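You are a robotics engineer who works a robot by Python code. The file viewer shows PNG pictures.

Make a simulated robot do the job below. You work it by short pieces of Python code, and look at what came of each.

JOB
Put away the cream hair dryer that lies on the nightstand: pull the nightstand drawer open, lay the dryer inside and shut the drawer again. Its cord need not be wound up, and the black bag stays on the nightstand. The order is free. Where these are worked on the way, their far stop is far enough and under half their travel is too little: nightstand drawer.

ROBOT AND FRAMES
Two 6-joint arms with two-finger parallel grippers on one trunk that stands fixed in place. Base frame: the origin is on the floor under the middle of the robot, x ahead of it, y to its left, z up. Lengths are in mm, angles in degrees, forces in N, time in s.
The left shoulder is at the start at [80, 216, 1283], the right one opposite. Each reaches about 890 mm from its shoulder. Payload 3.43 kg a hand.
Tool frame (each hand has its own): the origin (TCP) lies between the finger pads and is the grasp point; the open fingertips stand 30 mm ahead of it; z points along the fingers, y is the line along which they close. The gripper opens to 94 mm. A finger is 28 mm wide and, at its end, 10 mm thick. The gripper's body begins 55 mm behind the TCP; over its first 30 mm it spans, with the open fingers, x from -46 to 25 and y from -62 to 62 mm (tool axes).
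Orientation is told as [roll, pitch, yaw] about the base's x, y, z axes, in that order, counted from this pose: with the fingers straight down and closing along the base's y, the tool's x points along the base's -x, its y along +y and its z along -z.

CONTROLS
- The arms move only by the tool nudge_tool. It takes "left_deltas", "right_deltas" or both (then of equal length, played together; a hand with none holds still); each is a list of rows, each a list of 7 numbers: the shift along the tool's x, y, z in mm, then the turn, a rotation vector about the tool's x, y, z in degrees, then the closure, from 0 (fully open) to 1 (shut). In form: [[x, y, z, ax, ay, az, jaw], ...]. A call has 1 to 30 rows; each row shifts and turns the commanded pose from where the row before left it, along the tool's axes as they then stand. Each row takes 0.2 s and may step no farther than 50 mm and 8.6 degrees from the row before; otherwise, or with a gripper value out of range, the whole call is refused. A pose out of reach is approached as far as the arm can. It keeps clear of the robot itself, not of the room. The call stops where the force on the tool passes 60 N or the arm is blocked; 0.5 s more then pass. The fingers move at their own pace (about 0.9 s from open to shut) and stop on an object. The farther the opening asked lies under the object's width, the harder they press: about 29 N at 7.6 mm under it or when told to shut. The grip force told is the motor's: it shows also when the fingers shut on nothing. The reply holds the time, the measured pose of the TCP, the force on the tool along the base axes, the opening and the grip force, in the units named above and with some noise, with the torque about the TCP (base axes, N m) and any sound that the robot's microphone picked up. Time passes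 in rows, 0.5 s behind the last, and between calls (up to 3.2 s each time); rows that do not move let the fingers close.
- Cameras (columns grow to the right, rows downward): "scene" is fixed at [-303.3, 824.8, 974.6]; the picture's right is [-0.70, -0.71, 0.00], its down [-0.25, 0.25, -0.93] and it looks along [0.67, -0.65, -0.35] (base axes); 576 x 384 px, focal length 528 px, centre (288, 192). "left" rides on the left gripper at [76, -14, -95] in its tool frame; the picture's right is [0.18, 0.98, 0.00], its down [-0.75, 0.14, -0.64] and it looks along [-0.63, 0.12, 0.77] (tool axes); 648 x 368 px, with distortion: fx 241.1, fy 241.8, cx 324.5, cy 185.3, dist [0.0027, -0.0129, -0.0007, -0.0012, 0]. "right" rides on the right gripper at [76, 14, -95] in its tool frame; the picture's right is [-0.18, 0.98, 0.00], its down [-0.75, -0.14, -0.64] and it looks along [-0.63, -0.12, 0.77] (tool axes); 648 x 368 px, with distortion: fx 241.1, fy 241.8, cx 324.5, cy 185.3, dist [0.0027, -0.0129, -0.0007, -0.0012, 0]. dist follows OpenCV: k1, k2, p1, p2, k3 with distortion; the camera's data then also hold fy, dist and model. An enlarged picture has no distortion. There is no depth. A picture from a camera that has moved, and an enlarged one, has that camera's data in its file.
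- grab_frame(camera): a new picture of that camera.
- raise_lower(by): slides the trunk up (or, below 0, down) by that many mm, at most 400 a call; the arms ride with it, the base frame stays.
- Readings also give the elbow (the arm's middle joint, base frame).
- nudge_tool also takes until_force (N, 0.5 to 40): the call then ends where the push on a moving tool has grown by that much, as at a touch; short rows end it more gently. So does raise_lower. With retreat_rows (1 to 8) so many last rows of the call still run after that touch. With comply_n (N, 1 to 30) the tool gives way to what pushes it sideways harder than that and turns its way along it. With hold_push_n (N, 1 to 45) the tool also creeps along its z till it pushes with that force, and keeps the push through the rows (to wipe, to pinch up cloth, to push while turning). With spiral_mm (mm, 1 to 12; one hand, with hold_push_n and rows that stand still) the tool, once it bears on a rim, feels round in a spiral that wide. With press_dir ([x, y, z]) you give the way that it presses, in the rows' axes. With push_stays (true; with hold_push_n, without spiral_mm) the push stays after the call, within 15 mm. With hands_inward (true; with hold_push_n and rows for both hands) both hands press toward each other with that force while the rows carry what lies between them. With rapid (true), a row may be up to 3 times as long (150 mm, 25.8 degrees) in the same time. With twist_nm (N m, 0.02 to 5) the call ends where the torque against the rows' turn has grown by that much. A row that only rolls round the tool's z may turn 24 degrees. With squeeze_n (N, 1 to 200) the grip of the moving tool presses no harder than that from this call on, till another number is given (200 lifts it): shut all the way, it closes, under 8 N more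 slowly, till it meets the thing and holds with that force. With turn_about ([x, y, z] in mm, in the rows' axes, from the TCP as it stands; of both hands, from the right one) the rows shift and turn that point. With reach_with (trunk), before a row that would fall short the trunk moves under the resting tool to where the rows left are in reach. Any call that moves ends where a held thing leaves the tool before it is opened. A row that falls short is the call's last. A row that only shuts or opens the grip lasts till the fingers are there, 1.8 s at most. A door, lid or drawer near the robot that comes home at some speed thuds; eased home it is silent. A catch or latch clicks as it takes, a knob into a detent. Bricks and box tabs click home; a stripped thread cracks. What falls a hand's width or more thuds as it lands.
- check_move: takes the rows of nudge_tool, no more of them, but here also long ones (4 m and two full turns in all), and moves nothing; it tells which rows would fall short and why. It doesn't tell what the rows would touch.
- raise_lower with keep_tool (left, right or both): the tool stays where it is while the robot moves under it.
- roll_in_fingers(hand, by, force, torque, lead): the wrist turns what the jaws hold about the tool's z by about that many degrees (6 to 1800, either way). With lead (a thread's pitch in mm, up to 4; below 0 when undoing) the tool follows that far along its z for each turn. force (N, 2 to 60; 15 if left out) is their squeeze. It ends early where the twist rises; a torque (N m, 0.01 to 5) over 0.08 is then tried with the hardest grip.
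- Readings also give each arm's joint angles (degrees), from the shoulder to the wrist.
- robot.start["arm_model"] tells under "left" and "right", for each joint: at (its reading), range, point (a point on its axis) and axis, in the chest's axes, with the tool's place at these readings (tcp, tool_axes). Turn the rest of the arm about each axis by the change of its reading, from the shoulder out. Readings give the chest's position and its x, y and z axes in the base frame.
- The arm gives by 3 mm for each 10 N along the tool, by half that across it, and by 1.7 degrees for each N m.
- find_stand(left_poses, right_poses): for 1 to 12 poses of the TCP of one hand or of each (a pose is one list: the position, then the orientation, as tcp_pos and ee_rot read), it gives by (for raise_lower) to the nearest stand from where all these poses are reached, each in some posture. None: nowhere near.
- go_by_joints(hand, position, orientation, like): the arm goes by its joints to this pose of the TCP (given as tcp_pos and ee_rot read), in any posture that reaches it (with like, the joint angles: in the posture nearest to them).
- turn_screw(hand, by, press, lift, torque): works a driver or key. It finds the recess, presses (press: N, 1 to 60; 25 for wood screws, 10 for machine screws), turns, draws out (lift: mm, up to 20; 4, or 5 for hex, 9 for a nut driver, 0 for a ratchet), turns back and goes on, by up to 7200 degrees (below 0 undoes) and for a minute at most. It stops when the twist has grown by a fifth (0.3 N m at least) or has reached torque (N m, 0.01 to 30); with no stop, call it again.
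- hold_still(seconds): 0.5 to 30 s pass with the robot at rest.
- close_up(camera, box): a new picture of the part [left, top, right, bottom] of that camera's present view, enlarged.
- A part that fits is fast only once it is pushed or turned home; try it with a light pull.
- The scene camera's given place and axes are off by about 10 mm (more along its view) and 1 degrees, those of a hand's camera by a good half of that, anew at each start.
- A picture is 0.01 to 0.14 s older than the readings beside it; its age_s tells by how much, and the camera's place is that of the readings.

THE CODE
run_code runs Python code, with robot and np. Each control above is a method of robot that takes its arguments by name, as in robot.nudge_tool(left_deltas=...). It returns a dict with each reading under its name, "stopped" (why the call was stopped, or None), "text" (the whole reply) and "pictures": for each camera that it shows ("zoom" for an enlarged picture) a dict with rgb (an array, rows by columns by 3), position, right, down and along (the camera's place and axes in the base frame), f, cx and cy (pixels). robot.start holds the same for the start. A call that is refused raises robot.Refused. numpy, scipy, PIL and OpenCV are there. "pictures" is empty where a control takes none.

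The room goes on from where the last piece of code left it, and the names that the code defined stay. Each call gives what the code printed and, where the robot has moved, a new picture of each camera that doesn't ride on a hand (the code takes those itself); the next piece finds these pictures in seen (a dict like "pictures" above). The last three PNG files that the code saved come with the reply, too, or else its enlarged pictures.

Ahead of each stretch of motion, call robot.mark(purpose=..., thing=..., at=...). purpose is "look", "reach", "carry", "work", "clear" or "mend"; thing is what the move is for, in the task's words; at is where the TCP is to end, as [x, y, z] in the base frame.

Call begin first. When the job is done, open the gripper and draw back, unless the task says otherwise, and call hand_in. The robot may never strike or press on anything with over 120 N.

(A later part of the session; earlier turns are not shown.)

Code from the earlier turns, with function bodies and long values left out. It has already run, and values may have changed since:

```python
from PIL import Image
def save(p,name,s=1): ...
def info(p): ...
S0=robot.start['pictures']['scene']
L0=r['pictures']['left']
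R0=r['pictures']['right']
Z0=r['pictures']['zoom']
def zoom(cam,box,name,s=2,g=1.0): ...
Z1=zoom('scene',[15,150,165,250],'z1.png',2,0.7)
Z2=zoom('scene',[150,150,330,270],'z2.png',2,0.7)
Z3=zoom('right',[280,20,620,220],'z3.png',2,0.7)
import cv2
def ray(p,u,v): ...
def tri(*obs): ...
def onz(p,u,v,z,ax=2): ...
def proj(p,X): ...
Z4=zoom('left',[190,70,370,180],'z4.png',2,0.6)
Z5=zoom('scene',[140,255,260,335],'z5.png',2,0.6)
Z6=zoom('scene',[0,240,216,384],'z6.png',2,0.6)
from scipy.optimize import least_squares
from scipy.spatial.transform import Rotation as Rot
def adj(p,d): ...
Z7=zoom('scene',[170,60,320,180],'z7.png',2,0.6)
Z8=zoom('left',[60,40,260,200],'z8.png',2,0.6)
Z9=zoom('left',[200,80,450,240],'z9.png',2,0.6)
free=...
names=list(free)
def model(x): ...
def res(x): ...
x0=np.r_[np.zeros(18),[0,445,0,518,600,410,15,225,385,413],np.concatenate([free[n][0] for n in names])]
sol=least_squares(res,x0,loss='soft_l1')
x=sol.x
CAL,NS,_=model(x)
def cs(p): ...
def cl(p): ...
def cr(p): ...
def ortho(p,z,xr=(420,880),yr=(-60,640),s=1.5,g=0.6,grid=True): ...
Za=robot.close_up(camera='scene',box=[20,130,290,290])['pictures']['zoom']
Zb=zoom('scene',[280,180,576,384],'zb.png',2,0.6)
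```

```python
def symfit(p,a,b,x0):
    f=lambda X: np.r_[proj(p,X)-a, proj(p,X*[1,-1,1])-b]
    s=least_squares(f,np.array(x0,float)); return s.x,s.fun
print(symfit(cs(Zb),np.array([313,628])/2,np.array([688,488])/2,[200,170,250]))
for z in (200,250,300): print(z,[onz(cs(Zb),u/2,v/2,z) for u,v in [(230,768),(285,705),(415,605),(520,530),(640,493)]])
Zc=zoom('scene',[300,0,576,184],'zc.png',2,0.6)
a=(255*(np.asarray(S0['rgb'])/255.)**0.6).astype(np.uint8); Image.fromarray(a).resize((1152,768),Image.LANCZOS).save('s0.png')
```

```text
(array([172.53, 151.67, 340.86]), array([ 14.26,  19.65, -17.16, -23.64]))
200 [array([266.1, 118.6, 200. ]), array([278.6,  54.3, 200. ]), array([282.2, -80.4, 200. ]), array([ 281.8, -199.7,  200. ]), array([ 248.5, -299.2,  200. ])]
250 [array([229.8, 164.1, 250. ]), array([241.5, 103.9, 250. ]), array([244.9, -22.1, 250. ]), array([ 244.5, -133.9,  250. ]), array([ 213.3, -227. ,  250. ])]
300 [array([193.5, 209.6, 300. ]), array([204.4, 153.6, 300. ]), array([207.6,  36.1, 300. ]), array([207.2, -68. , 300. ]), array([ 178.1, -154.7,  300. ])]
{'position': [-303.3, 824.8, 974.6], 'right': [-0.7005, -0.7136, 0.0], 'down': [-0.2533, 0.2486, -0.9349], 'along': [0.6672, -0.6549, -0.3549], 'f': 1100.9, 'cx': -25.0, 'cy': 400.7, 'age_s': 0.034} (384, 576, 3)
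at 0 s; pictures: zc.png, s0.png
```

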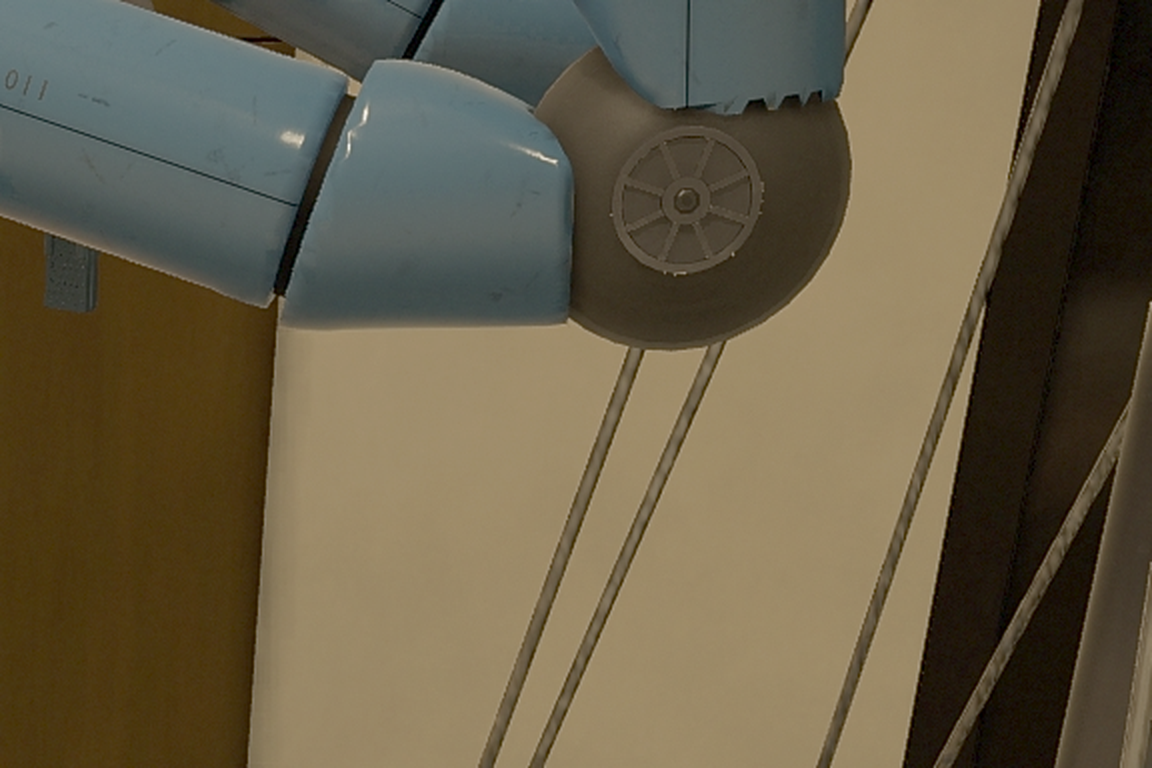

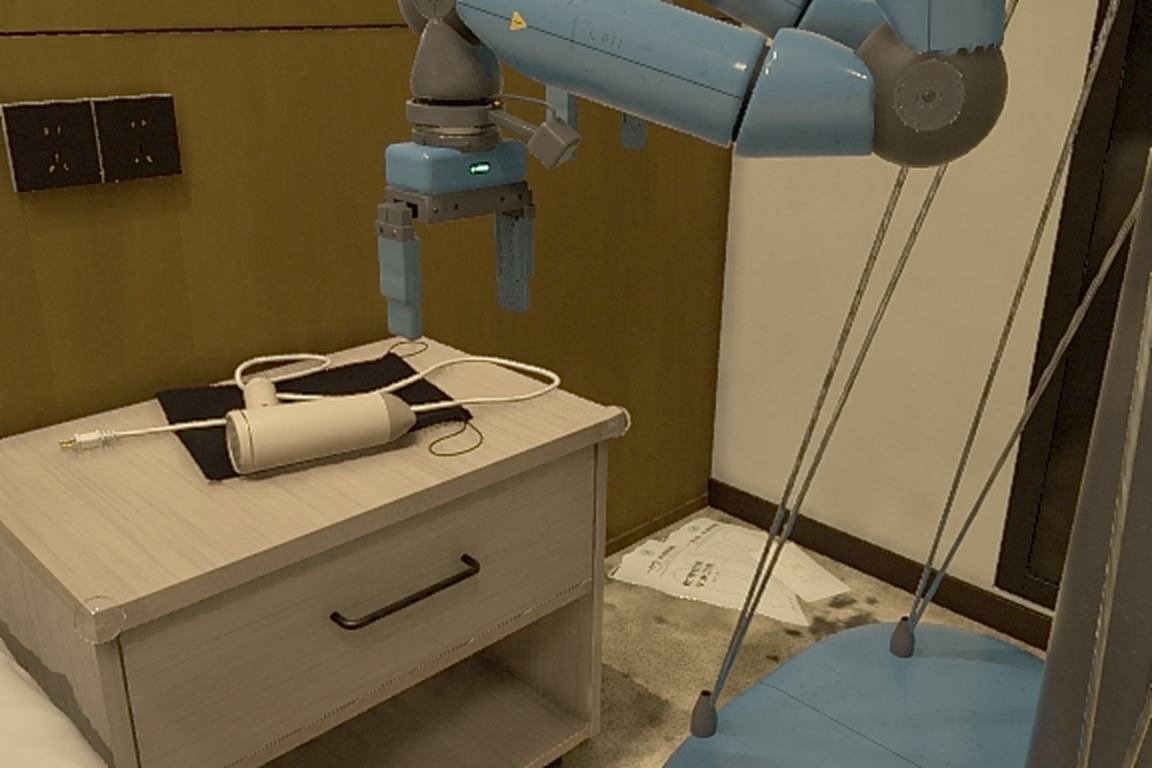

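```python
print([onz(cs(Zb),u/2,v/2,0,1) for u,v in [(415,605),(440,615),(570,686),(715,765)]])
for z in (260,275,290,305,320): print(z,[onz(cs(Zb),u/2,v/2,z) for u,v in [(308,700),(313,628),(682,550),(688,488)]])
def Rm(e): return Rot.from_euler('xyz',e,degrees=True).as_matrix()@np.diag([-1.,1,-1])
def eul(R): return Rot.from_matrix(R@np.diag([-1.,1,-1])).as_euler('xyz',degrees=True)
AM=robot.start['arm_model']
def fk(hand,q,cz):
    m=AM[hand]; R=np.eye(3); t=np.zeros(3); pts=[]
    for i in range(7):
        a=np.array(m['axis'][i]); p=np.array(m['point'][i]); pts.append(R@p+t)
        if np.linalg.norm(a)<0.5: continue
        Ri=Rot.from_rotvec(a/np.linalg.norm(a)*np.radians(q[i]-m['at'][i])).as_matrix()
        t=R@(p-Ri@p)+t; R=R@Ri
    c=np.array([0,0,cz])
    return R@np.array(m['tcp'])+t+c, R@np.array(m['tool_axes']).T, np.array(pts)+c
def ik(hand,P,R,cz,q0):
    m=AM[hand]; idx=[0,1,3,4,5,6]; rg=np.array(m['range'])[idx]
    def f(v):
        q=np.zeros(7); q[idx]=v; p,r,_=fk(hand,q,cz)
        return np.r_[p-P, 3*np.degrees(Rot.from_matrix(r@R.T).as_rotvec())]
    s=least_squares(f,np.clip(np.array(q0,float)[idx],rg[:,0]+.1,rg[:,1]-.1),bounds=(rg[:,0],rg[:,1]))
    q=np.zeros(7); q[idx]=s.x; return q,np.linalg.norm(s.fun)
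def Rh(p,yw,sgn):
    z=np.array([np.cos(np.radians(p)),0,-np.sin(np.radians(p))]); y=sgn*np.array([np.sin(np.radians(p)),0,np.cos(np.radians(p))])
    z=np.cos(np.radians(yw))*z+np.sin(np.radians(yw))*np.array([0,-1,0])
    return np.stack([np.cross(y,z),y,z],1)
qL=robot.start['left_joint angles']
for cz in (1150,1080):
  for sgn in (1,-1):
    for yw in (0,15):
        R=Rh(42,yw,sgn); q=qL; print(cz,sgn,yw,eul(R),'toolx',R[:,0])
        for d in (0,100,200,250,300):
            P=np.array([438.6-d,335,412.4])-18*R[:,2]
            q,e=ik('left',P,R,cz,q); print('   ',d,q,round(e,1),fk('left',q,cz)[2][3])
```

```text
[array([230.7,   0. , 269. ]), array([213.4,   0. , 271.4]), array([127.5,  -0. , 271.5]), array([ 41.2,   0. , 271.6])]
260 [array([228. , 101.5, 260. ]), array([265.5,  50.1, 260. ]), array([ 155.9, -175.6,  260. ]), array([ 187.6, -240.5,  260. ])]
275 [array([217. , 116.7, 275. ]), array([253.7,  66.3, 275. ]), array([ 146.4, -154.7,  275. ]), array([ 177.5, -218.3,  275. ])]
290 [array([206. , 131.8, 290. ]), array([241.9,  82.5, 290. ]), array([ 136.9, -133.8,  290. ]), array([ 167.3, -196. ,  290. ])]
305 [array([195. , 146.9, 305. ]), array([230.2,  98.8, 305. ]), array([ 127.4, -112.9,  305. ]), array([ 157.1, -173.8,  305. ])]
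320 [array([184. , 162.1, 320. ]), array([218.4, 115. , 320. ]), array([117.9, -92. , 320. ]), array([ 147. , -151.5,  320. ])]
1150 1 0 [ 48.   0. -90.] toolx [-0.  1.  0.]
    0 [  30.59   -6.54    0.     60.3    62.47  -24.01 -172.  ] 6.1 [ 75.98 213.3  785.92]
    100 [  43.95  -18.69    0.     73.65   53.95  -33.04 -172.  ] 21.7 [ 21.49 159.33 795.  ]
    200 [  60.84  -27.26    0.     83.24   41.68  -42.06 -172.  ] 53.3 [ 15.    99.36 811.04]
    250 [  69.74  -29.8     0.     86.71   34.11  -46.56 -172.  ] 74.9 [ 28.58  76.72 817.28]
    300 [  78.86  -30.76    0.     89.23   25.91  -51.96 -172.  ] 98.9 [ 50.18  64.92 819.79]
1150 1 15 [  48.99   -9.97 -101.26] toolx [ 0.19  0.97 -0.17]
    0 [  38.61   -1.23    0.     56.68   57.99  -44.52 -172.  ] 18.4 [102.71 233.84 787.08]
    100 [  52.16  -12.54    0.     70.48   49.47  -54.65 -172.  ] 33.8 [ 53.75 181.98 788.38]
    200 [  68.17  -19.55    0.     79.85   37.75  -65.35 -172.  ] 64.4 [ 47.71 135.37 796.27]
    250 [  76.13  -21.17    0.     82.79   31.03  -70.5  -172.  ] 84.5 [ 56.75 122.02 798.85]
    300 [  83.81  -21.47    0.     84.4    24.14  -75.26 -172.  ] 106.8 [ 69.26 117.96 799.35]
1150 -1 0 [-48.   0.  90.] toolx [ 0. -1.  0.]
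    0 [ 31.74  -5.97   0.    58.06  70.33 -24.53  -1.04] 0.0 [ 79.11 215.13 785.9 ]
    100 [ 52.09 -16.86   0.    67.23  69.06 -38.88 -14.49] 0.0 [ 37.05 160.63 792.6 ]
    200 [ 93.34 -20.95   0.    69.78  54.34 -65.92 -34.6 ] 0.0 [ 85.37 120.7  798.49]
    250 [107.   -20.24   0.    71.37  43.95 -74.65 -38.87] 14.8 [106.34 128.87 797.34]
    300 [107.   -19.73   0.    75.36  34.72 -76.42 -33.8 ] 49.6 [105.43 131.84 796.55]
1150 -1 15 [-48.99   9.97  78.74] toolx [-0.19 -0.97  0.17]
    0 [ 41.72   1.52   0.    48.49  68.69 -46.06  -7.56] 0.0 [114.65 246.61 788.9 ]
    100 [ 60.88  -8.88   0.    59.54  60.74 -59.67 -14.71] 0.0 [ 70.42 198.65 786.41]
    200 [ 90.43 -12.59   0.    62.73  47.08 -77.79 -29.42] 0.0 [ 80.16 172.69 788.42]
    250 [106.15 -11.55   0.    61.88  38.23 -86.12 -38.25] 0.0 [ 89.94 180.65 787.71]
    300 [107.    -9.94   0.    63.62  29.97 -89.1  -36.6 ] 32.0 [ 87.46 190.6  786.83]
1080 1 0 [ 48.   0. -90.] toolx [-0.  1.  0.]
    0 [  31.72  -13.89    0.     80.94   46.58  -32.55 -154.16] 0.0 [ 36.41 188.73 719.48]
    100 [  50.04  -24.82    0.     89.51   52.75  -43.91 -172.  ] 5.3 [  3.72 124.71 735.69]
    200 [  68.03  -32.49    0.     99.03   40.64  -55.66 -172.  ] 43.3 [ 18.68  63.97 754.59]
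    250 [  76.78  -34.32    0.    102.46   33.52  -61.53 -172.  ] 67.4 [ 40.09  46.37 759.98]
    300 [  85.18  -34.53    0.    104.8    26.23  -67.79 -172.  ] 93.2 [ 65.14  41.26 760.59]
1080 1 15 [  48.99   -9.97 -101.26] toolx [ 0.19  0.97 -0.17]
    0 [  41.7    -7.56    0.     74.26   56.15  -53.87 -168.2 ] 0.0 [ 71.69 208.31 716.06]
    100 [  57.15  -17.76    0.     85.69   50.33  -65.72 -172.  ] 15.1 [ 38.99 152.3  723.75]
    200 [  73.86  -23.67    0.     94.48   39.25  -78.74 -172.  ] 50.9 [ 48.83 108.39 733.37]
    250 [  81.87  -24.54    0.     97.1    33.13  -85.09 -172.  ] 73.4 [ 63.31  99.87 735.12]
    300 [  89.49  -24.08    0.     98.39   27.04  -90.96 -172.  ] 97.6 [ 78.82 101.5  734.19]
1080 -1 0 [-48.   0.  90.] toolx [ 0. -1.  0.]
    0 [ 31.74 -13.89   0.    80.93  46.6  -32.56  25.8 ] 0.0 [ 36.45 188.73 719.48]
    100 [ 52.09 -24.58   0.    88.33  55.81 -45.13   3.25] 0.0 [  7.9  123.21 735.19]
    200 [ 93.33 -28.83   0.    90.5   50.58 -73.77 -23.76] 0.0 [ 88.11  73.48 744.81]
    250 [107.   -27.68   0.    91.61  42.29 -84.   -29.98] 14.8 [119.47  85.89 742.04]
    300 [107.   -26.31   0.    94.53  33.68 -86.85 -26.66] 49.6 [117.1   93.65 738.9 ]
1080 -1 15 [-48.99   9.97  78.74] toolx [-0.19 -0.97  0.17]
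    0 [ 41.72  -7.54   0.    74.24  56.15 -53.88  11.78] 0.0 [ 71.74 208.35 716.05]
    100 [ 60.88 -16.96   0.    82.27  54.56 -67.55  -0.89] 0.0 [ 45.63 154.16 722.72]
    200 [ 90.42 -20.57   0.    84.8   45.76 -87.52 -19.14] 0.0 [ 80.52 122.86 727.87]
    250 [106.15 -19.55   0.    84.12  38.5  -97.3  -29.42] 0.0 [103.87 132.54 726.28]
    300 [ 107.    -17.26    0.     85.07   30.62 -101.32  -29.45] 32.0 [100.94 146.51 723.11]
at 0 s; pictures: none, as the robot has not moved
```

```python
from scipy.interpolate import PchipInterpolator, CubicSpline
from scipy.spatial.transform import Slerp
last=dict(robot.start)
def upd(r,show=True,hands=('left',)):
    global last
    last.update({k:v for k,v in r.items() if k not in('pictures',)})
    if show:
        print('t',r.get('clock'),'stopped:',r.get('stopped'))
        for h in hands: print(h,{k[len(h)+1:]:r[k] for k in r if k.startswith(h+'_')})
        known=('left_','right_','clock','chest axes','trunk travel')
        for l in r['text'].split('\n'):
            if not l.startswith(known): print('  >',l)
    return r
def pose(h): return np.array(last[h+'_tcp_pos'],float),Rm(last[h+'_ee_rot'])
def jaw(g): return float(np.clip(1-g/94.,0,1))
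def rows_from(P0,R0,seq):
    rows=[]; P,R=P0,R0
    for p,r,j in seq:
        rows.append([*map(float,R.T@(p-P)),*map(float,np.degrees(Rot.from_matrix(R.T@r).as_rotvec())),float(j)]); P,R=p,r
    return rows
def path(h,wps,j0,vmax=40,wmax=7.5,nmin=2,ease=True,start=None):
    P0,R0=start or pose(h)
    Ps=[P0]+[np.array(w[0],float) for w in wps]; Rs=[R0]+[w[1] for w in wps]; Js=[j0]+[w[2] for w in wps]
    c=[0]
    for i in range(1,len(Ps)):
        c.append(c[-1]+max(np.linalg.norm(Ps[i]-Ps[i-1])/vmax,np.degrees(Rot.from_matrix(Rs[i-1].T@Rs[i]).magnitude())/wmax,1e-2))
    c=np.array(c); fp=PchipInterpolator(c,np.array(Ps)); fr=Slerp(c,Rot.from_matrix(np.array(Rs)))
    n=max(nmin,int(np.ceil(c[-1])))
    while True:
        w=np.ones(n)
        if ease and n>=4: w[0]=w[-1]=0.4; w[1]=w[-2]=0.8
        if w.sum()<c[-1]: n+=1; continue
        s=np.minimum(np.cumsum(w)/w.sum()*c[-1],c[-1])
        seq=[(fp(t),fr(t).as_matrix(),np.interp(t,c,Js)) for t in s]
        rows=rows_from(P0,R0,seq); a=np.array(rows)
        if np.linalg.norm(a[:,:3],axis=1).max()<49.5 and np.linalg.norm(a[:,3:6],axis=1).max()<8.5: return rows
        n+=1
RH=Rh(35,18,-1); BAR=np.array([438.6,335,412.4]); PG=BAR-19*RH[:,2]; PP=PG-70*RH[:,2]
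print(PG,PP,eul(RH))
Rd=Rm([0,0,75])
print(robot.find_stand(left_poses=[[*PP,*eul(RH)],[*PG,*eul(RH)],[*(PG-[225,0,0]),*eul(RH)],[585,330,555,0,0,75],[330,330,350,0,0,90]])['text'])
for cz in (1130,1100,1070):
    q=qL; print(cz)
    for P,R in [(PP,RH),(PG,RH),(PG-[225,0,0],RH),(PG-[225,0,0]-25*RH[:,2],RH),([585,330,555],Rd),([585,330,700],Rd),([330,330,700],Rd),([330,330,350],Rd)]:
        q,e=ik('left',np.array(P),R,cz,q); print('   ',q,round(e,1),fk('left',q,cz)[2][3])
```

```text
[423.8  340.87 422.76] [369.26 362.5  460.95] [-56.34  10.21  75.1 ]
by: -200.0
1130
    [ 58.33  -7.03   0.    66.48  64.38 -66.23  -9.87] 0.0 [ 75.84 209.08 765.97]
    [ 45.67   1.44   0.    48.07  75.14 -53.13 -16.47] 0.0 [112.09 248.59 768.84]
    [102.19 -10.02   0.    60.06  44.12 -90.41 -38.23] 0.0 [ 85.45 189.54 766.86]
    [107.   -10.19   0.    63.67  41.09 -95.5  -38.69] 0.1 [ 87.94 189.06 766.95]
    [ 12.77  28.58   0.    55.45   0.01 -84.04  62.23] 0.0 [280.69 261.09 829.73]
    [  12.77   28.8     0.     81.31    0.01 -110.11   62.23] 0.0 [281.77 261.34 830.49]
    [  24.59  -11.74    0.    131.94    0.   -115.     50.41] 17.8 [ 45.81 200.01 767.82]
    [ 24.59  -0.1    0.    55.02   0.   -54.93  50.41] 0.0 [112.95 230.73 767.73]
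1100
    [ 58.33 -10.12   0.    75.86  62.07 -69.07  -3.8 ] 0.0 [ 65.53 192.38 736.91]
    [ 45.67  -3.38   0.    60.9   69.65 -55.56  -7.07] 0.0 [ 90.76 226.75 736.23]
    [102.18 -14.07   0.    70.81  44.35 -95.21 -33.55] 0.0 [ 90.85 164.52 739.65]
    [ 107.    -13.84    0.     73.75   41.68 -100.33  -34.4 ] 0.1 [ 94.67 167.03 739.44]
    [ 12.77  27.51   0.    62.67   0.   -90.19  62.23] 0.0 [275.15 259.84 795.92]
    [  12.77   30.16    0.     84.6     0.01 -114.77   62.23] 0.0 [288.66 262.9  805.5 ]
    [  24.59  -12.63    0.    136.99    0.   -115.     50.41] 31.9 [ 40.69 197.67 738.44]
    [ 24.59  -4.01   0.    66.14   0.   -62.14  50.41] 0.0 [ 90.39 220.41 736.08]
1070
    [ 58.33 -12.52   0.    84.06  60.27 -71.87   1.59] 0.0 [ 57.57 179.46 708.36]
    [ 45.67  -6.81   0.    71.03  65.6  -58.11   0.32] 0.0 [ 75.52 211.15 705.95]
    [102.18 -17.26   0.    79.94  44.89 -99.45 -29.34] 0.0 [ 95.06 145.02 713.1 ]
    [ 107.    -16.72    0.     82.45   42.55 -104.65  -30.4 ] 0.1 [ 99.96 149.73 712.44]
    [ 12.77  27.14   0.    68.66   0.01 -95.81  62.23] 0.0 [273.21 259.4  764.61]
    [  12.77   30.14    0.     88.74    0.01 -115.     62.23] 15.3 [288.54 262.88 775.41]
    [  24.59  -13.27    0.    141.77    0.   -115.     50.41] 46.0 [ 37.01 195.98 708.94]
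    [ 24.59  -6.9    0.    75.35   0.   -68.46  50.41] 0.0 [ 73.71 212.78 705.96]
at 0 s; pictures: scene
```

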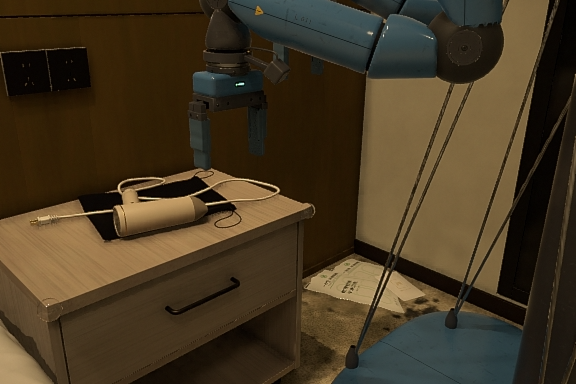

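```python
robot.mark(purpose='reach',thing='nightstand drawer',at=PG.tolist())
upd(robot.raise_lower(by=-165),hands=('left','right'))
rows=path('left',[(PP,RH,jaw(26))],0)
print(len(rows))
chk=rows+rows_from(PP,RH,[(PG,RH,jaw(26)),(PG-[100,0,0],RH,1),(PG-[180,0,0],RH,1),(PG-[225,0,0],RH,1),(PG-[225,0,0]-20*RH[:,2],RH,0.7)])
print(robot.check_move(left_deltas=chk)['text'])
R1=robot.grab_frame(camera='right')['pictures']['right']; save(R1,'r1.png',2)
```

```text
t 2.6 stopped: None
left {'tcp_pos': [300.2, 349.4, 605.3], 'ee_rot': [-0.1, 0.0, 0.1], 'contact_force': [-0.3, 0.7, 0.5], 'ft_torque': [-0.02, 0.01, 0.0], 'finger_gap': 94.0, 'grip_force': 0.0, 'joint angles': [31.3, -14.9, 0.0, 120.9, 0.0, -106.0, -31.3], 'elbow': [32.7, 187.1, 756.1]}
right {'tcp_pos': [457.8, 36.3, 683.8], 'ee_rot': [0.0, 0.0, -0.1], 'contact_force': [-0.4, -0.1, 0.3], 'ft_torque': [-0.02, -0.01, 0.01], 'finger_gap': 93.6, 'grip_force': 0.0, 'joint angles': [-33.7, 18.9, 0.0, 96.2, 0.0, -115.1, 33.7], 'elbow': [204.9, -131.0, 791.4]}
  > chest position: [0.2, -0.4, 1117.8]
15
every row is in reach
at 3 s; pictures: scene, r1.png
```

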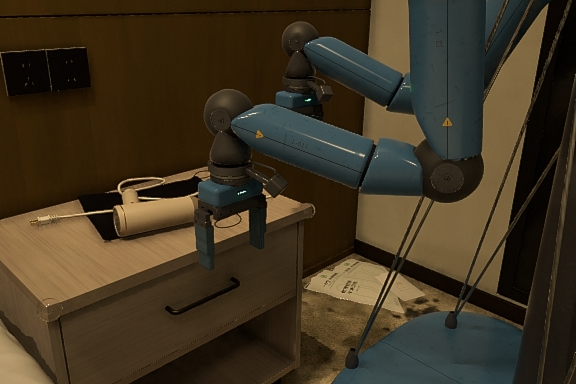

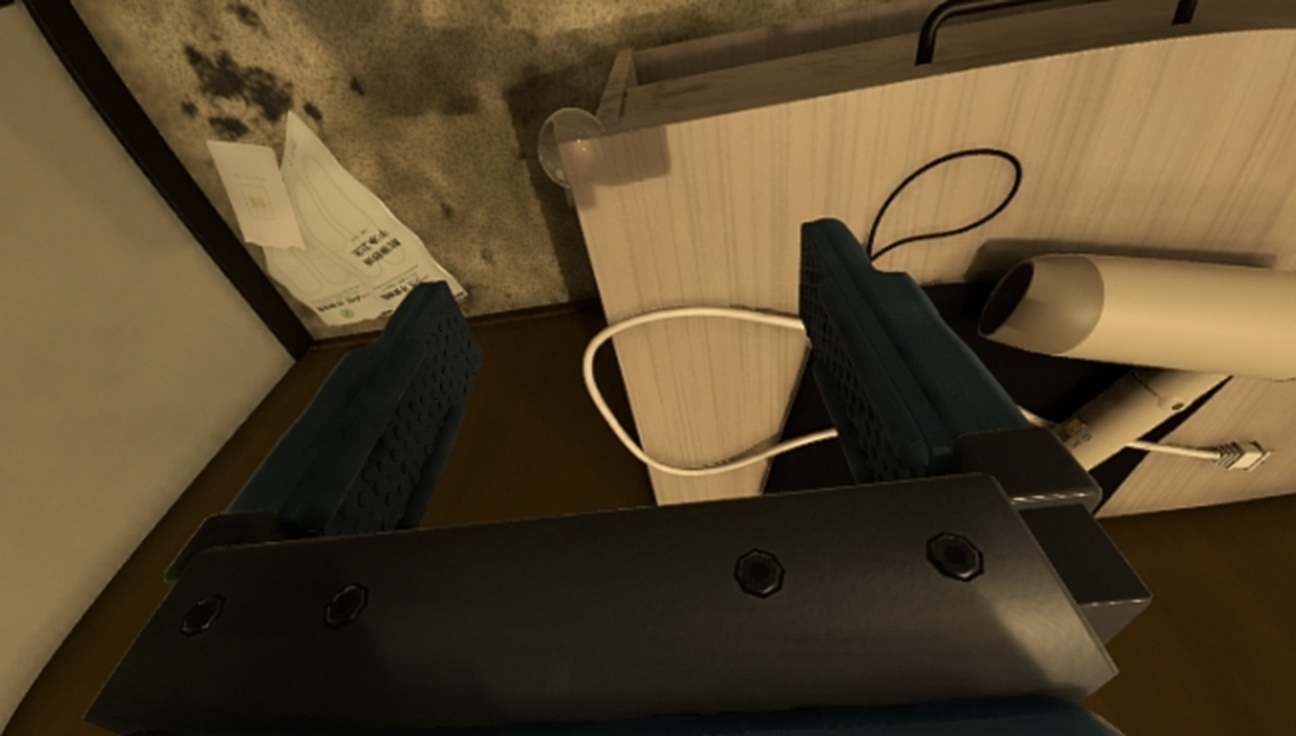

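```python
L1=robot.grab_frame(camera='left')['pictures']['left']
def saveg(p,name,s=2,g=0.6):
    a=(255*(np.asarray(p['rgb'])/255.)**g).astype(np.uint8)
    im=Image.fromarray(a); im.resize((int(im.width*s),int(im.height*s)),Image.LANCZOS).save(name)
saveg(L1,'l1.png')
upd(robot.nudge_tool(left_deltas=rows))
L2=robot.grab_frame(camera='left')['pictures']['left']; saveg(L2,'l2.png'); PL2=pose('left')
Zd=zoom('scene',[140,230,320,350],'zd.png',2,0.6)
```

```text
t 6.3 stopped: None
left {'tcp_pos': [369.0, 362.3, 459.2], 'ee_rot': [-56.2, 10.2, 75.1], 'contact_force': [0.5, 0.8, 0.2], 'ft_torque': [0.01, -0.01, -0.02], 'finger_gap': 25.1, 'grip_force': 0.0, 'joint angles': [58.3, -8.4, 0.0, 70.5, 63.2, -67.4, -7.3], 'elbow': [71.7, 203.7, 755.5]}
  > left joints allow a turn about the tool's z of: [160.0, -180.0]
  > chest position: [0.5, -0.3, 1117.7]
{'position': [-303.3, 824.8, 974.6], 'right': [-0.7005, -0.7136, 0.0], 'down': [-0.2533, 0.2486, -0.9349], 'along': [0.6672, -0.6549, -0.3549], 'f': 1688.1, 'cx': 473.6, 'cy': -121.6, 'age_s': 0.055} (384, 576, 3)
at 6 s; pictures: scene, l1.png, l2.png, zd.png
```

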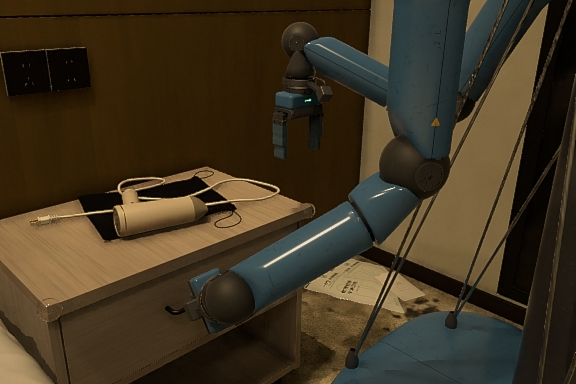

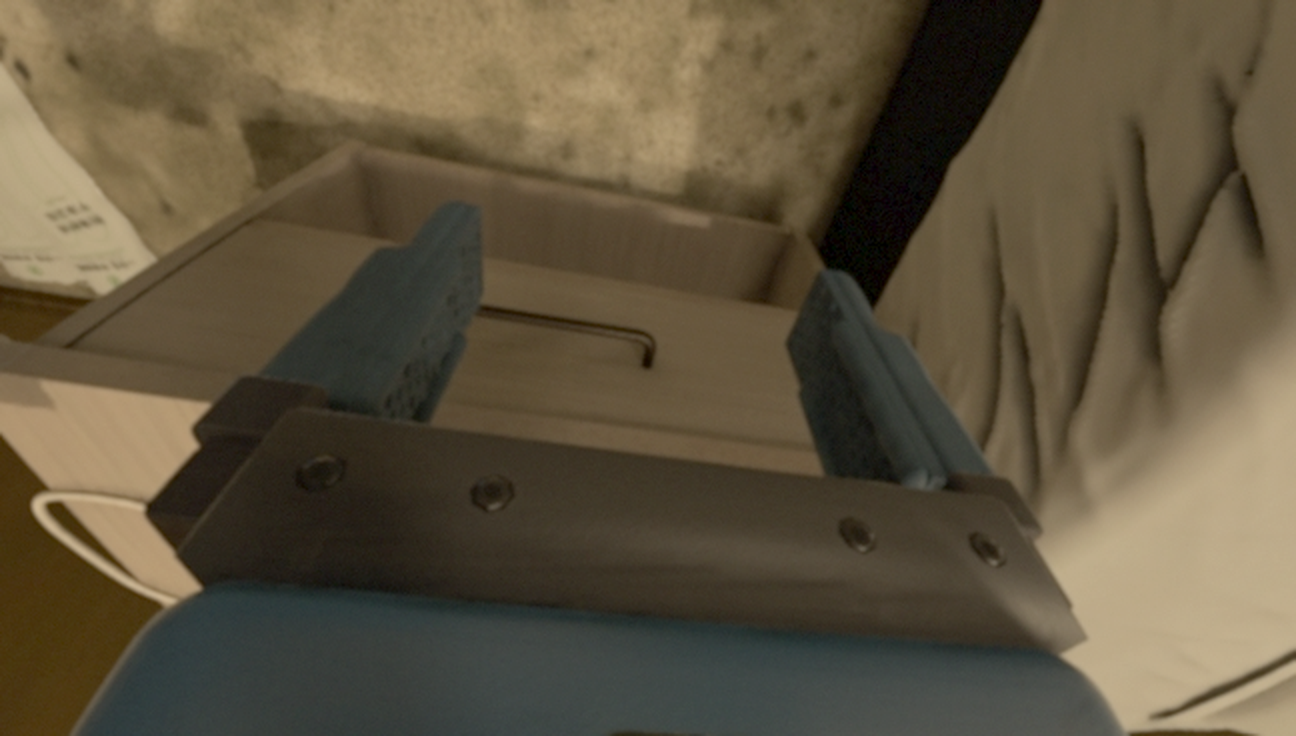

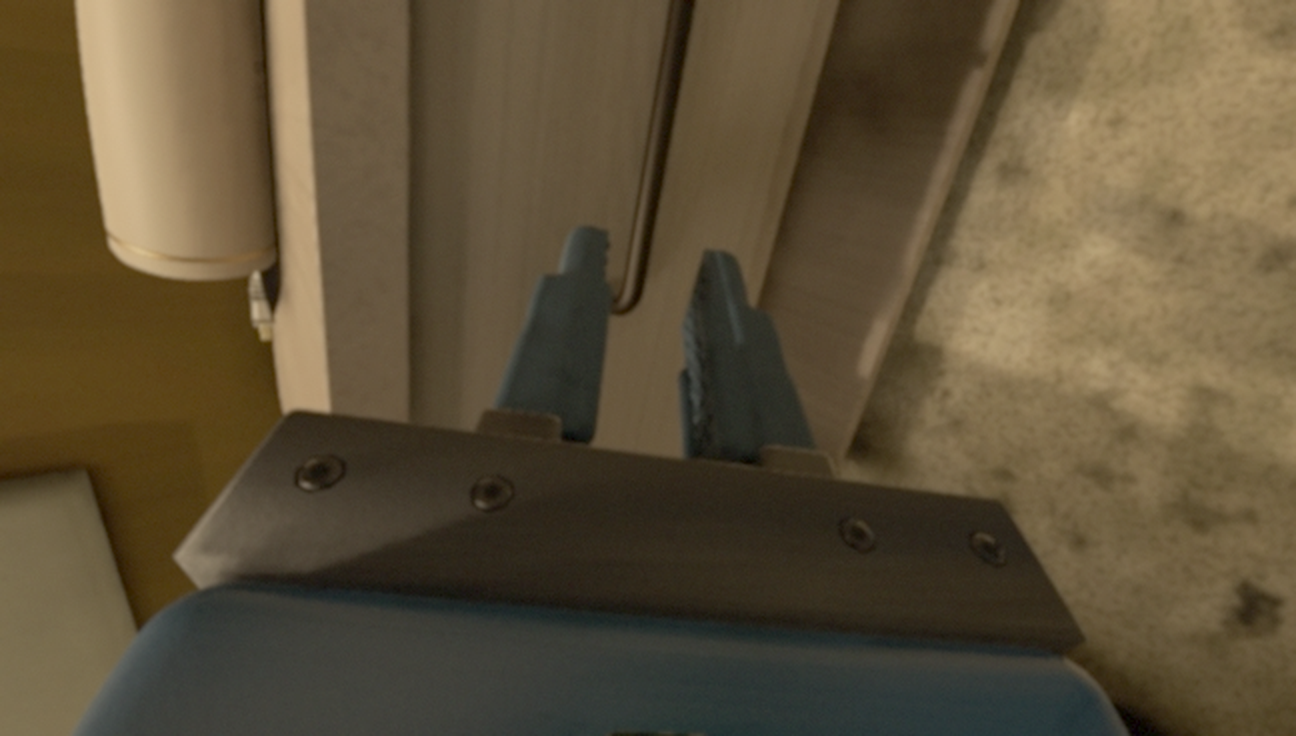

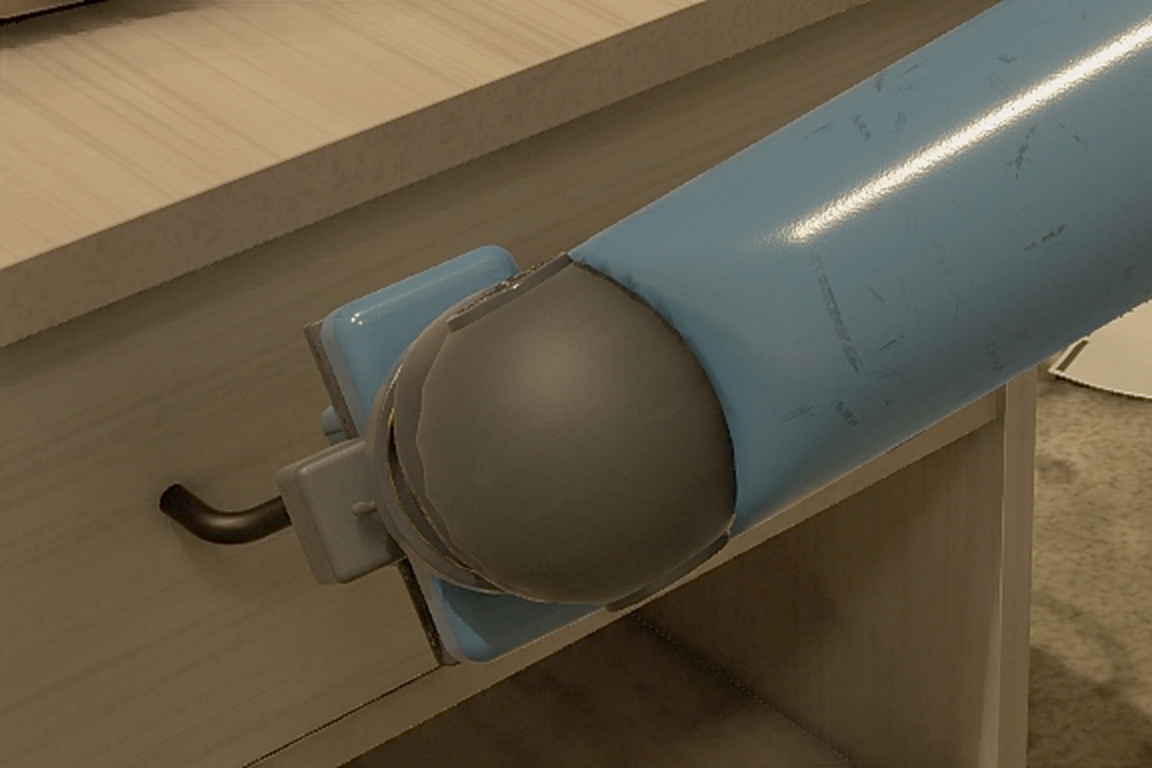

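```python
def axes(p): return np.stack([p['right'],p['down'],p['along']],1).astype(float)
def mk(p0,d):
    A=axes(p0); dl=np.r_[A.T@d[:3],A.T@d[3:]]
    return lambda p: adj(p,np.r_[axes(p)@dl[:3],axes(p)@dl[3:]])
cl=mk(L0,CAL['l']); cr=mk(R0,CAL['r'])
def liney(obs):
    A=[];b=[]
    for p,u,v in obs:
        o,d=ray(p,u/2,v/2); n=np.array([d[2],-d[0]]); n/=np.linalg.norm(n); A.append(n); b.append(n@o[[0,2]])
    A=np.array(A);b=np.array(b); s=np.linalg.lstsq(A,b,rcond=None)[0]; return s,A@s-b
for f in (lambda p:p, cl):
    print('bar',liney([(f(Z4),700,293),(f(L1),560,323),(f(L2),681,5),(f(L2),637,270)]))
    print('top edge',liney([(f(Z9),600,336),(f(L1),120,390),(f(L2),308,10),(f(L2),328,380)]))
    print(proj(f(L2),[[438.6,y,412.4] for y in (280,300,335,365)])*2)
    P,R=PL2; print('tips',proj(f(L2),[P+R@[14,-12.5,30],P+R@[14,12.5,30],P+R@[-14,12.5,30]])*2)
```

```text
bar (array([423.5, 424.4]), array([ 1.37, -2.27,  0.43,  0.53]))
top edge (array([438.27, 520.69]), array([ 1.99, -2.76,  0.04,  1.  ]))
[[673.26  57.26]
 [662.96 119.59]
 [646.75 217.58]
 [634.45 291.74]]
tips [[617.57 246.32]
 [703.46 261.25]
 [681.55 338.68]]
bar (array([437.34, 412.91]), array([ 0.94, -1.58,  0.5 ,  0.19]))
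top edge (array([447. , 518.9]), array([ 1.37, -1.92, -0.28,  1.02]))
[[674.58  44.48]
 [663.79 108.37]
 [646.9  208.37]
 [634.16 283.66]]
tips [[616.04 236.34]
 [703.19 252.1 ]
 [680.76 330.9 ]]
at 6 s; pictures: none, as the robot has not moved
```

```python
BAR=np.array([438,335,412.8]); PG=BAR-19*RH[:,2]
robot.mark(purpose='reach',thing='nightstand drawer',at=PG.tolist())
upd(robot.nudge_tool(left_deltas=path('left',[(PG,RH,jaw(26))],jaw(26),vmax=15),until_force=5))
L3=robot.grab_frame(camera='left')['pictures']['left']; saveg(L3,'l3.png')
Ze=zoom('left',[250,70,410,200],'ze.png',2,0.6)
Zf=zoom('right',[440,0,620,60],'zf.png',2,0.6)
print(proj(cl(L3),[[438,y,412.8] for y in (300,335,365)])*2)
```

```text
t 9.4 stopped: None
left {'tcp_pos': [423.8, 340.2, 424.4], 'ee_rot': [-56.2, 10.3, 75.0], 'contact_force': [0.3, -0.4, 0.0], 'ft_torque': [0.0, -0.01, 0.0], 'finger_gap': 25.1, 'grip_force': 0.1, 'joint angles': [45.7, -1.0, 0.0, 54.4, 72.2, -54.3, -11.7], 'elbow': [101.2, 241.8, 752.3]}
  > left joints allow a turn about the tool's z of: [160.0, -180.0]
  > chest position: [0.6, -0.3, 1117.7]
{'position': [337.6, 298.6, 502.2], 'right': [-0.6129, -0.1743, -0.7707], 'down': [-0.3885, 0.9158, 0.1019], 'along': [0.6881, 0.3618, -0.629], 'f': 691.5, 'cx': 307.8, 'cy': 329.8, 'age_s': 0.043} (372, 648, 3)
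{'position': [384.5, 52.5, 778.0], 'right': [0.1839, 0.9829, -0.0001], 'down': [0.7539, -0.1409, 0.6417], 'along': [0.6307, -0.1181, -0.767], 'f': 768.9, 'cx': -369.9, 'cy': 676.5, 'age_s': 0.048} (372, 648, 3)
[[675.7  179.33]
 [651.14 310.45]
 [633.5  404.31]]
at 9 s; pictures: scene, l3.png, ze.png, zf.png
```

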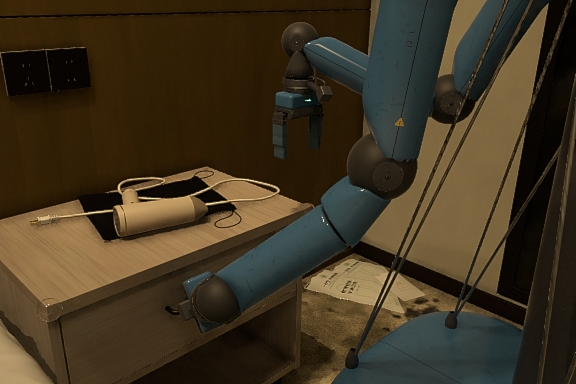

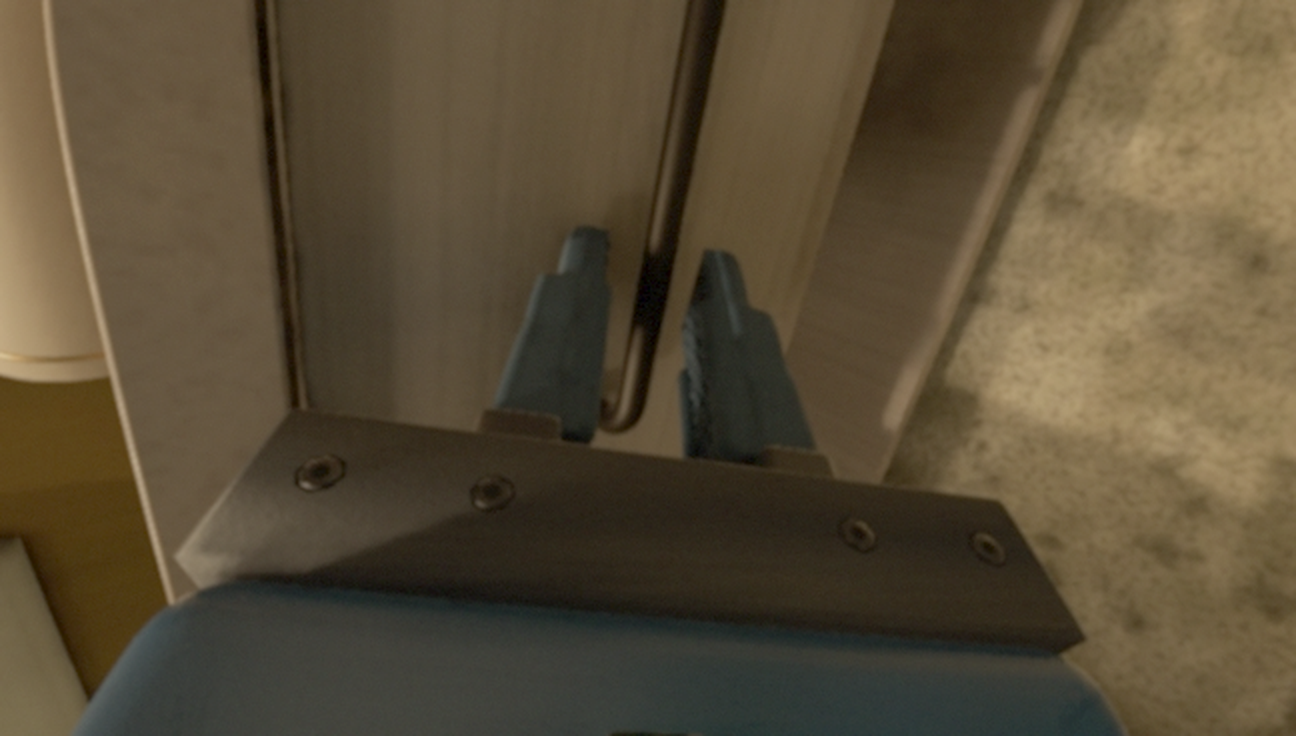

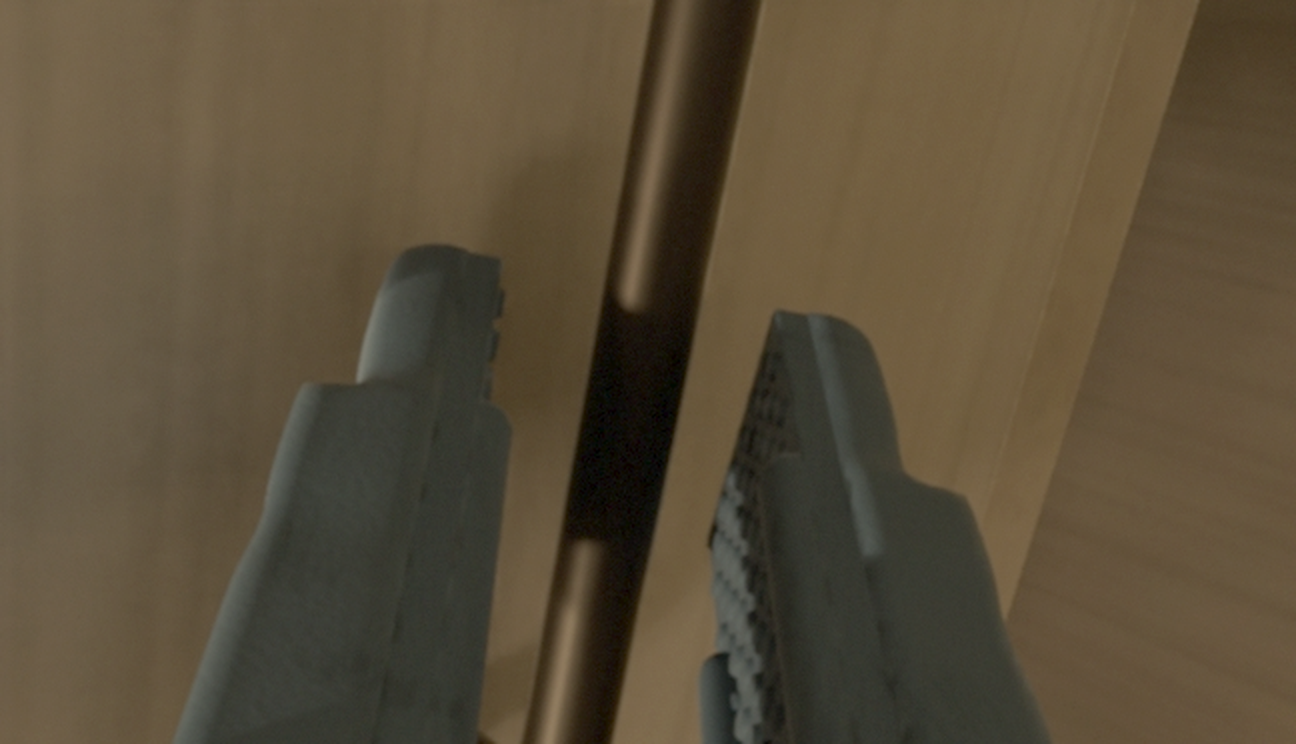

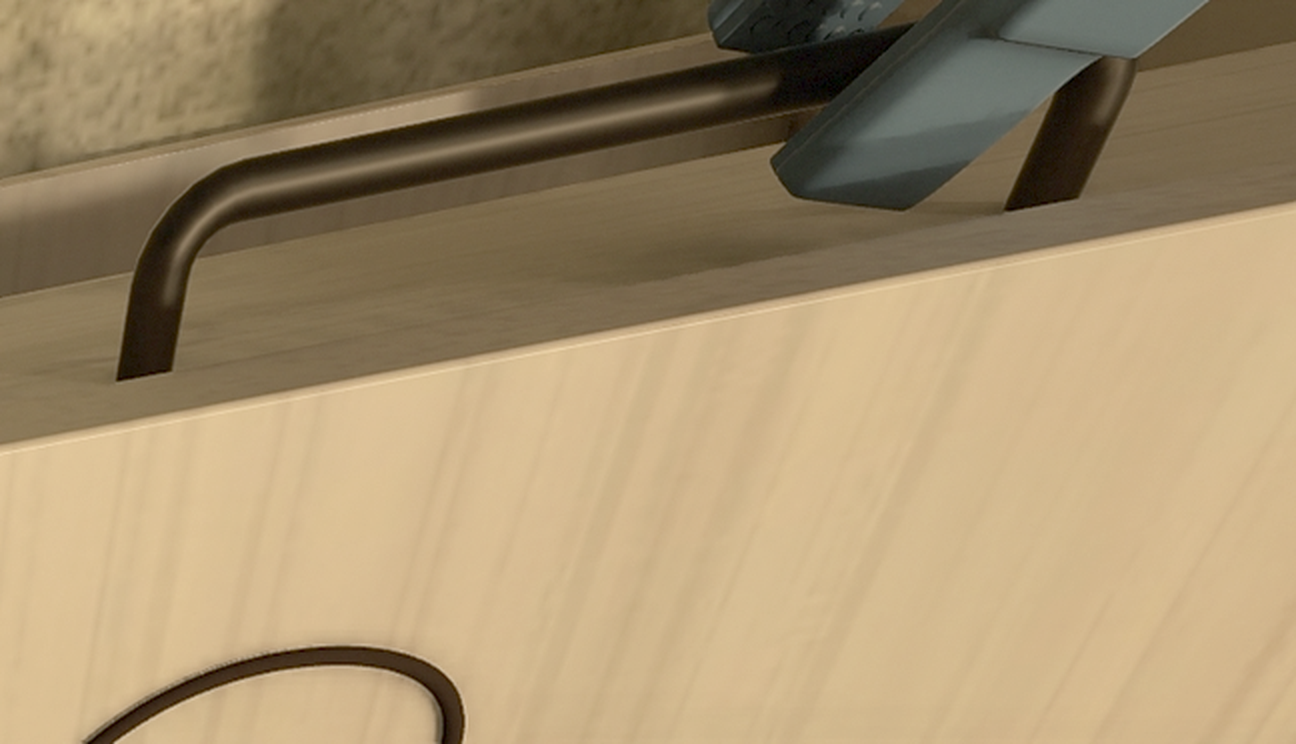

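```python
robot.mark(purpose='work',thing='nightstand drawer',at=(PG-[225,0,0]).tolist())
upd(robot.nudge_tool(left_deltas=[[0,0,0,0,0,0,1]]))
PG0,_=pose('left')
if 5<last['left_finger_gap']<13:
    P,R=pose('left')
    upd(robot.nudge_tool(left_deltas=path('left',[(P-[170,0,0],R,1)],1,vmax=14),comply_n=8))
R2=robot.grab_frame(camera='right')['pictures']['right']; saveg(R2,'r2.png')
L4=robot.grab_frame(camera='left')['pictures']['left']; saveg(L4,'l4.png')
```

```text
t 10.1 stopped: None
left {'tcp_pos': [423.8, 340.0, 423.6], 'ee_rot': [-55.9, 10.5, 75.2], 'contact_force': [-1.8, 1.3, 0.9], 'mean force': [-1.03, 0.49, -0.64], 'ft_torque': [-0.09, 0.1, 0.01], 'finger_gap': 9.9, 'grip_force': 29.3, 'joint angles': [45.7, -1.1, 0.0, 54.6, 72.0, -54.3, -11.4], 'elbow': [99.9, 236.8, 754.8]}
  > left joints allow a turn about the tool's z of: [160.0, -180.0]
  > chest position: [0.6, 0.1, 1117.6]
t 13.3 stopped: None
left {'tcp_pos': [254.9, 340.2, 424.1], 'ee_rot': [-56.8, 10.4, 74.8], 'contact_force': [1.6, -2.5, 4.1], 'ft_torque': [-0.26, -0.16, -0.07], 'finger_gap': 9.9, 'grip_force': 29.4, 'joint angles': [85.9, -12.0, 0.0, 64.5, 53.9, -83.0, -28.1], 'elbow': [77.3, 175.2, 757.1]}
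  > left joints allow a turn about the tool's z of: [140.0, -200.0]
  > chest position: [0.4, -0.5, 1117.8]
at 13 s; pictures: scene, r2.png, l4.png
```

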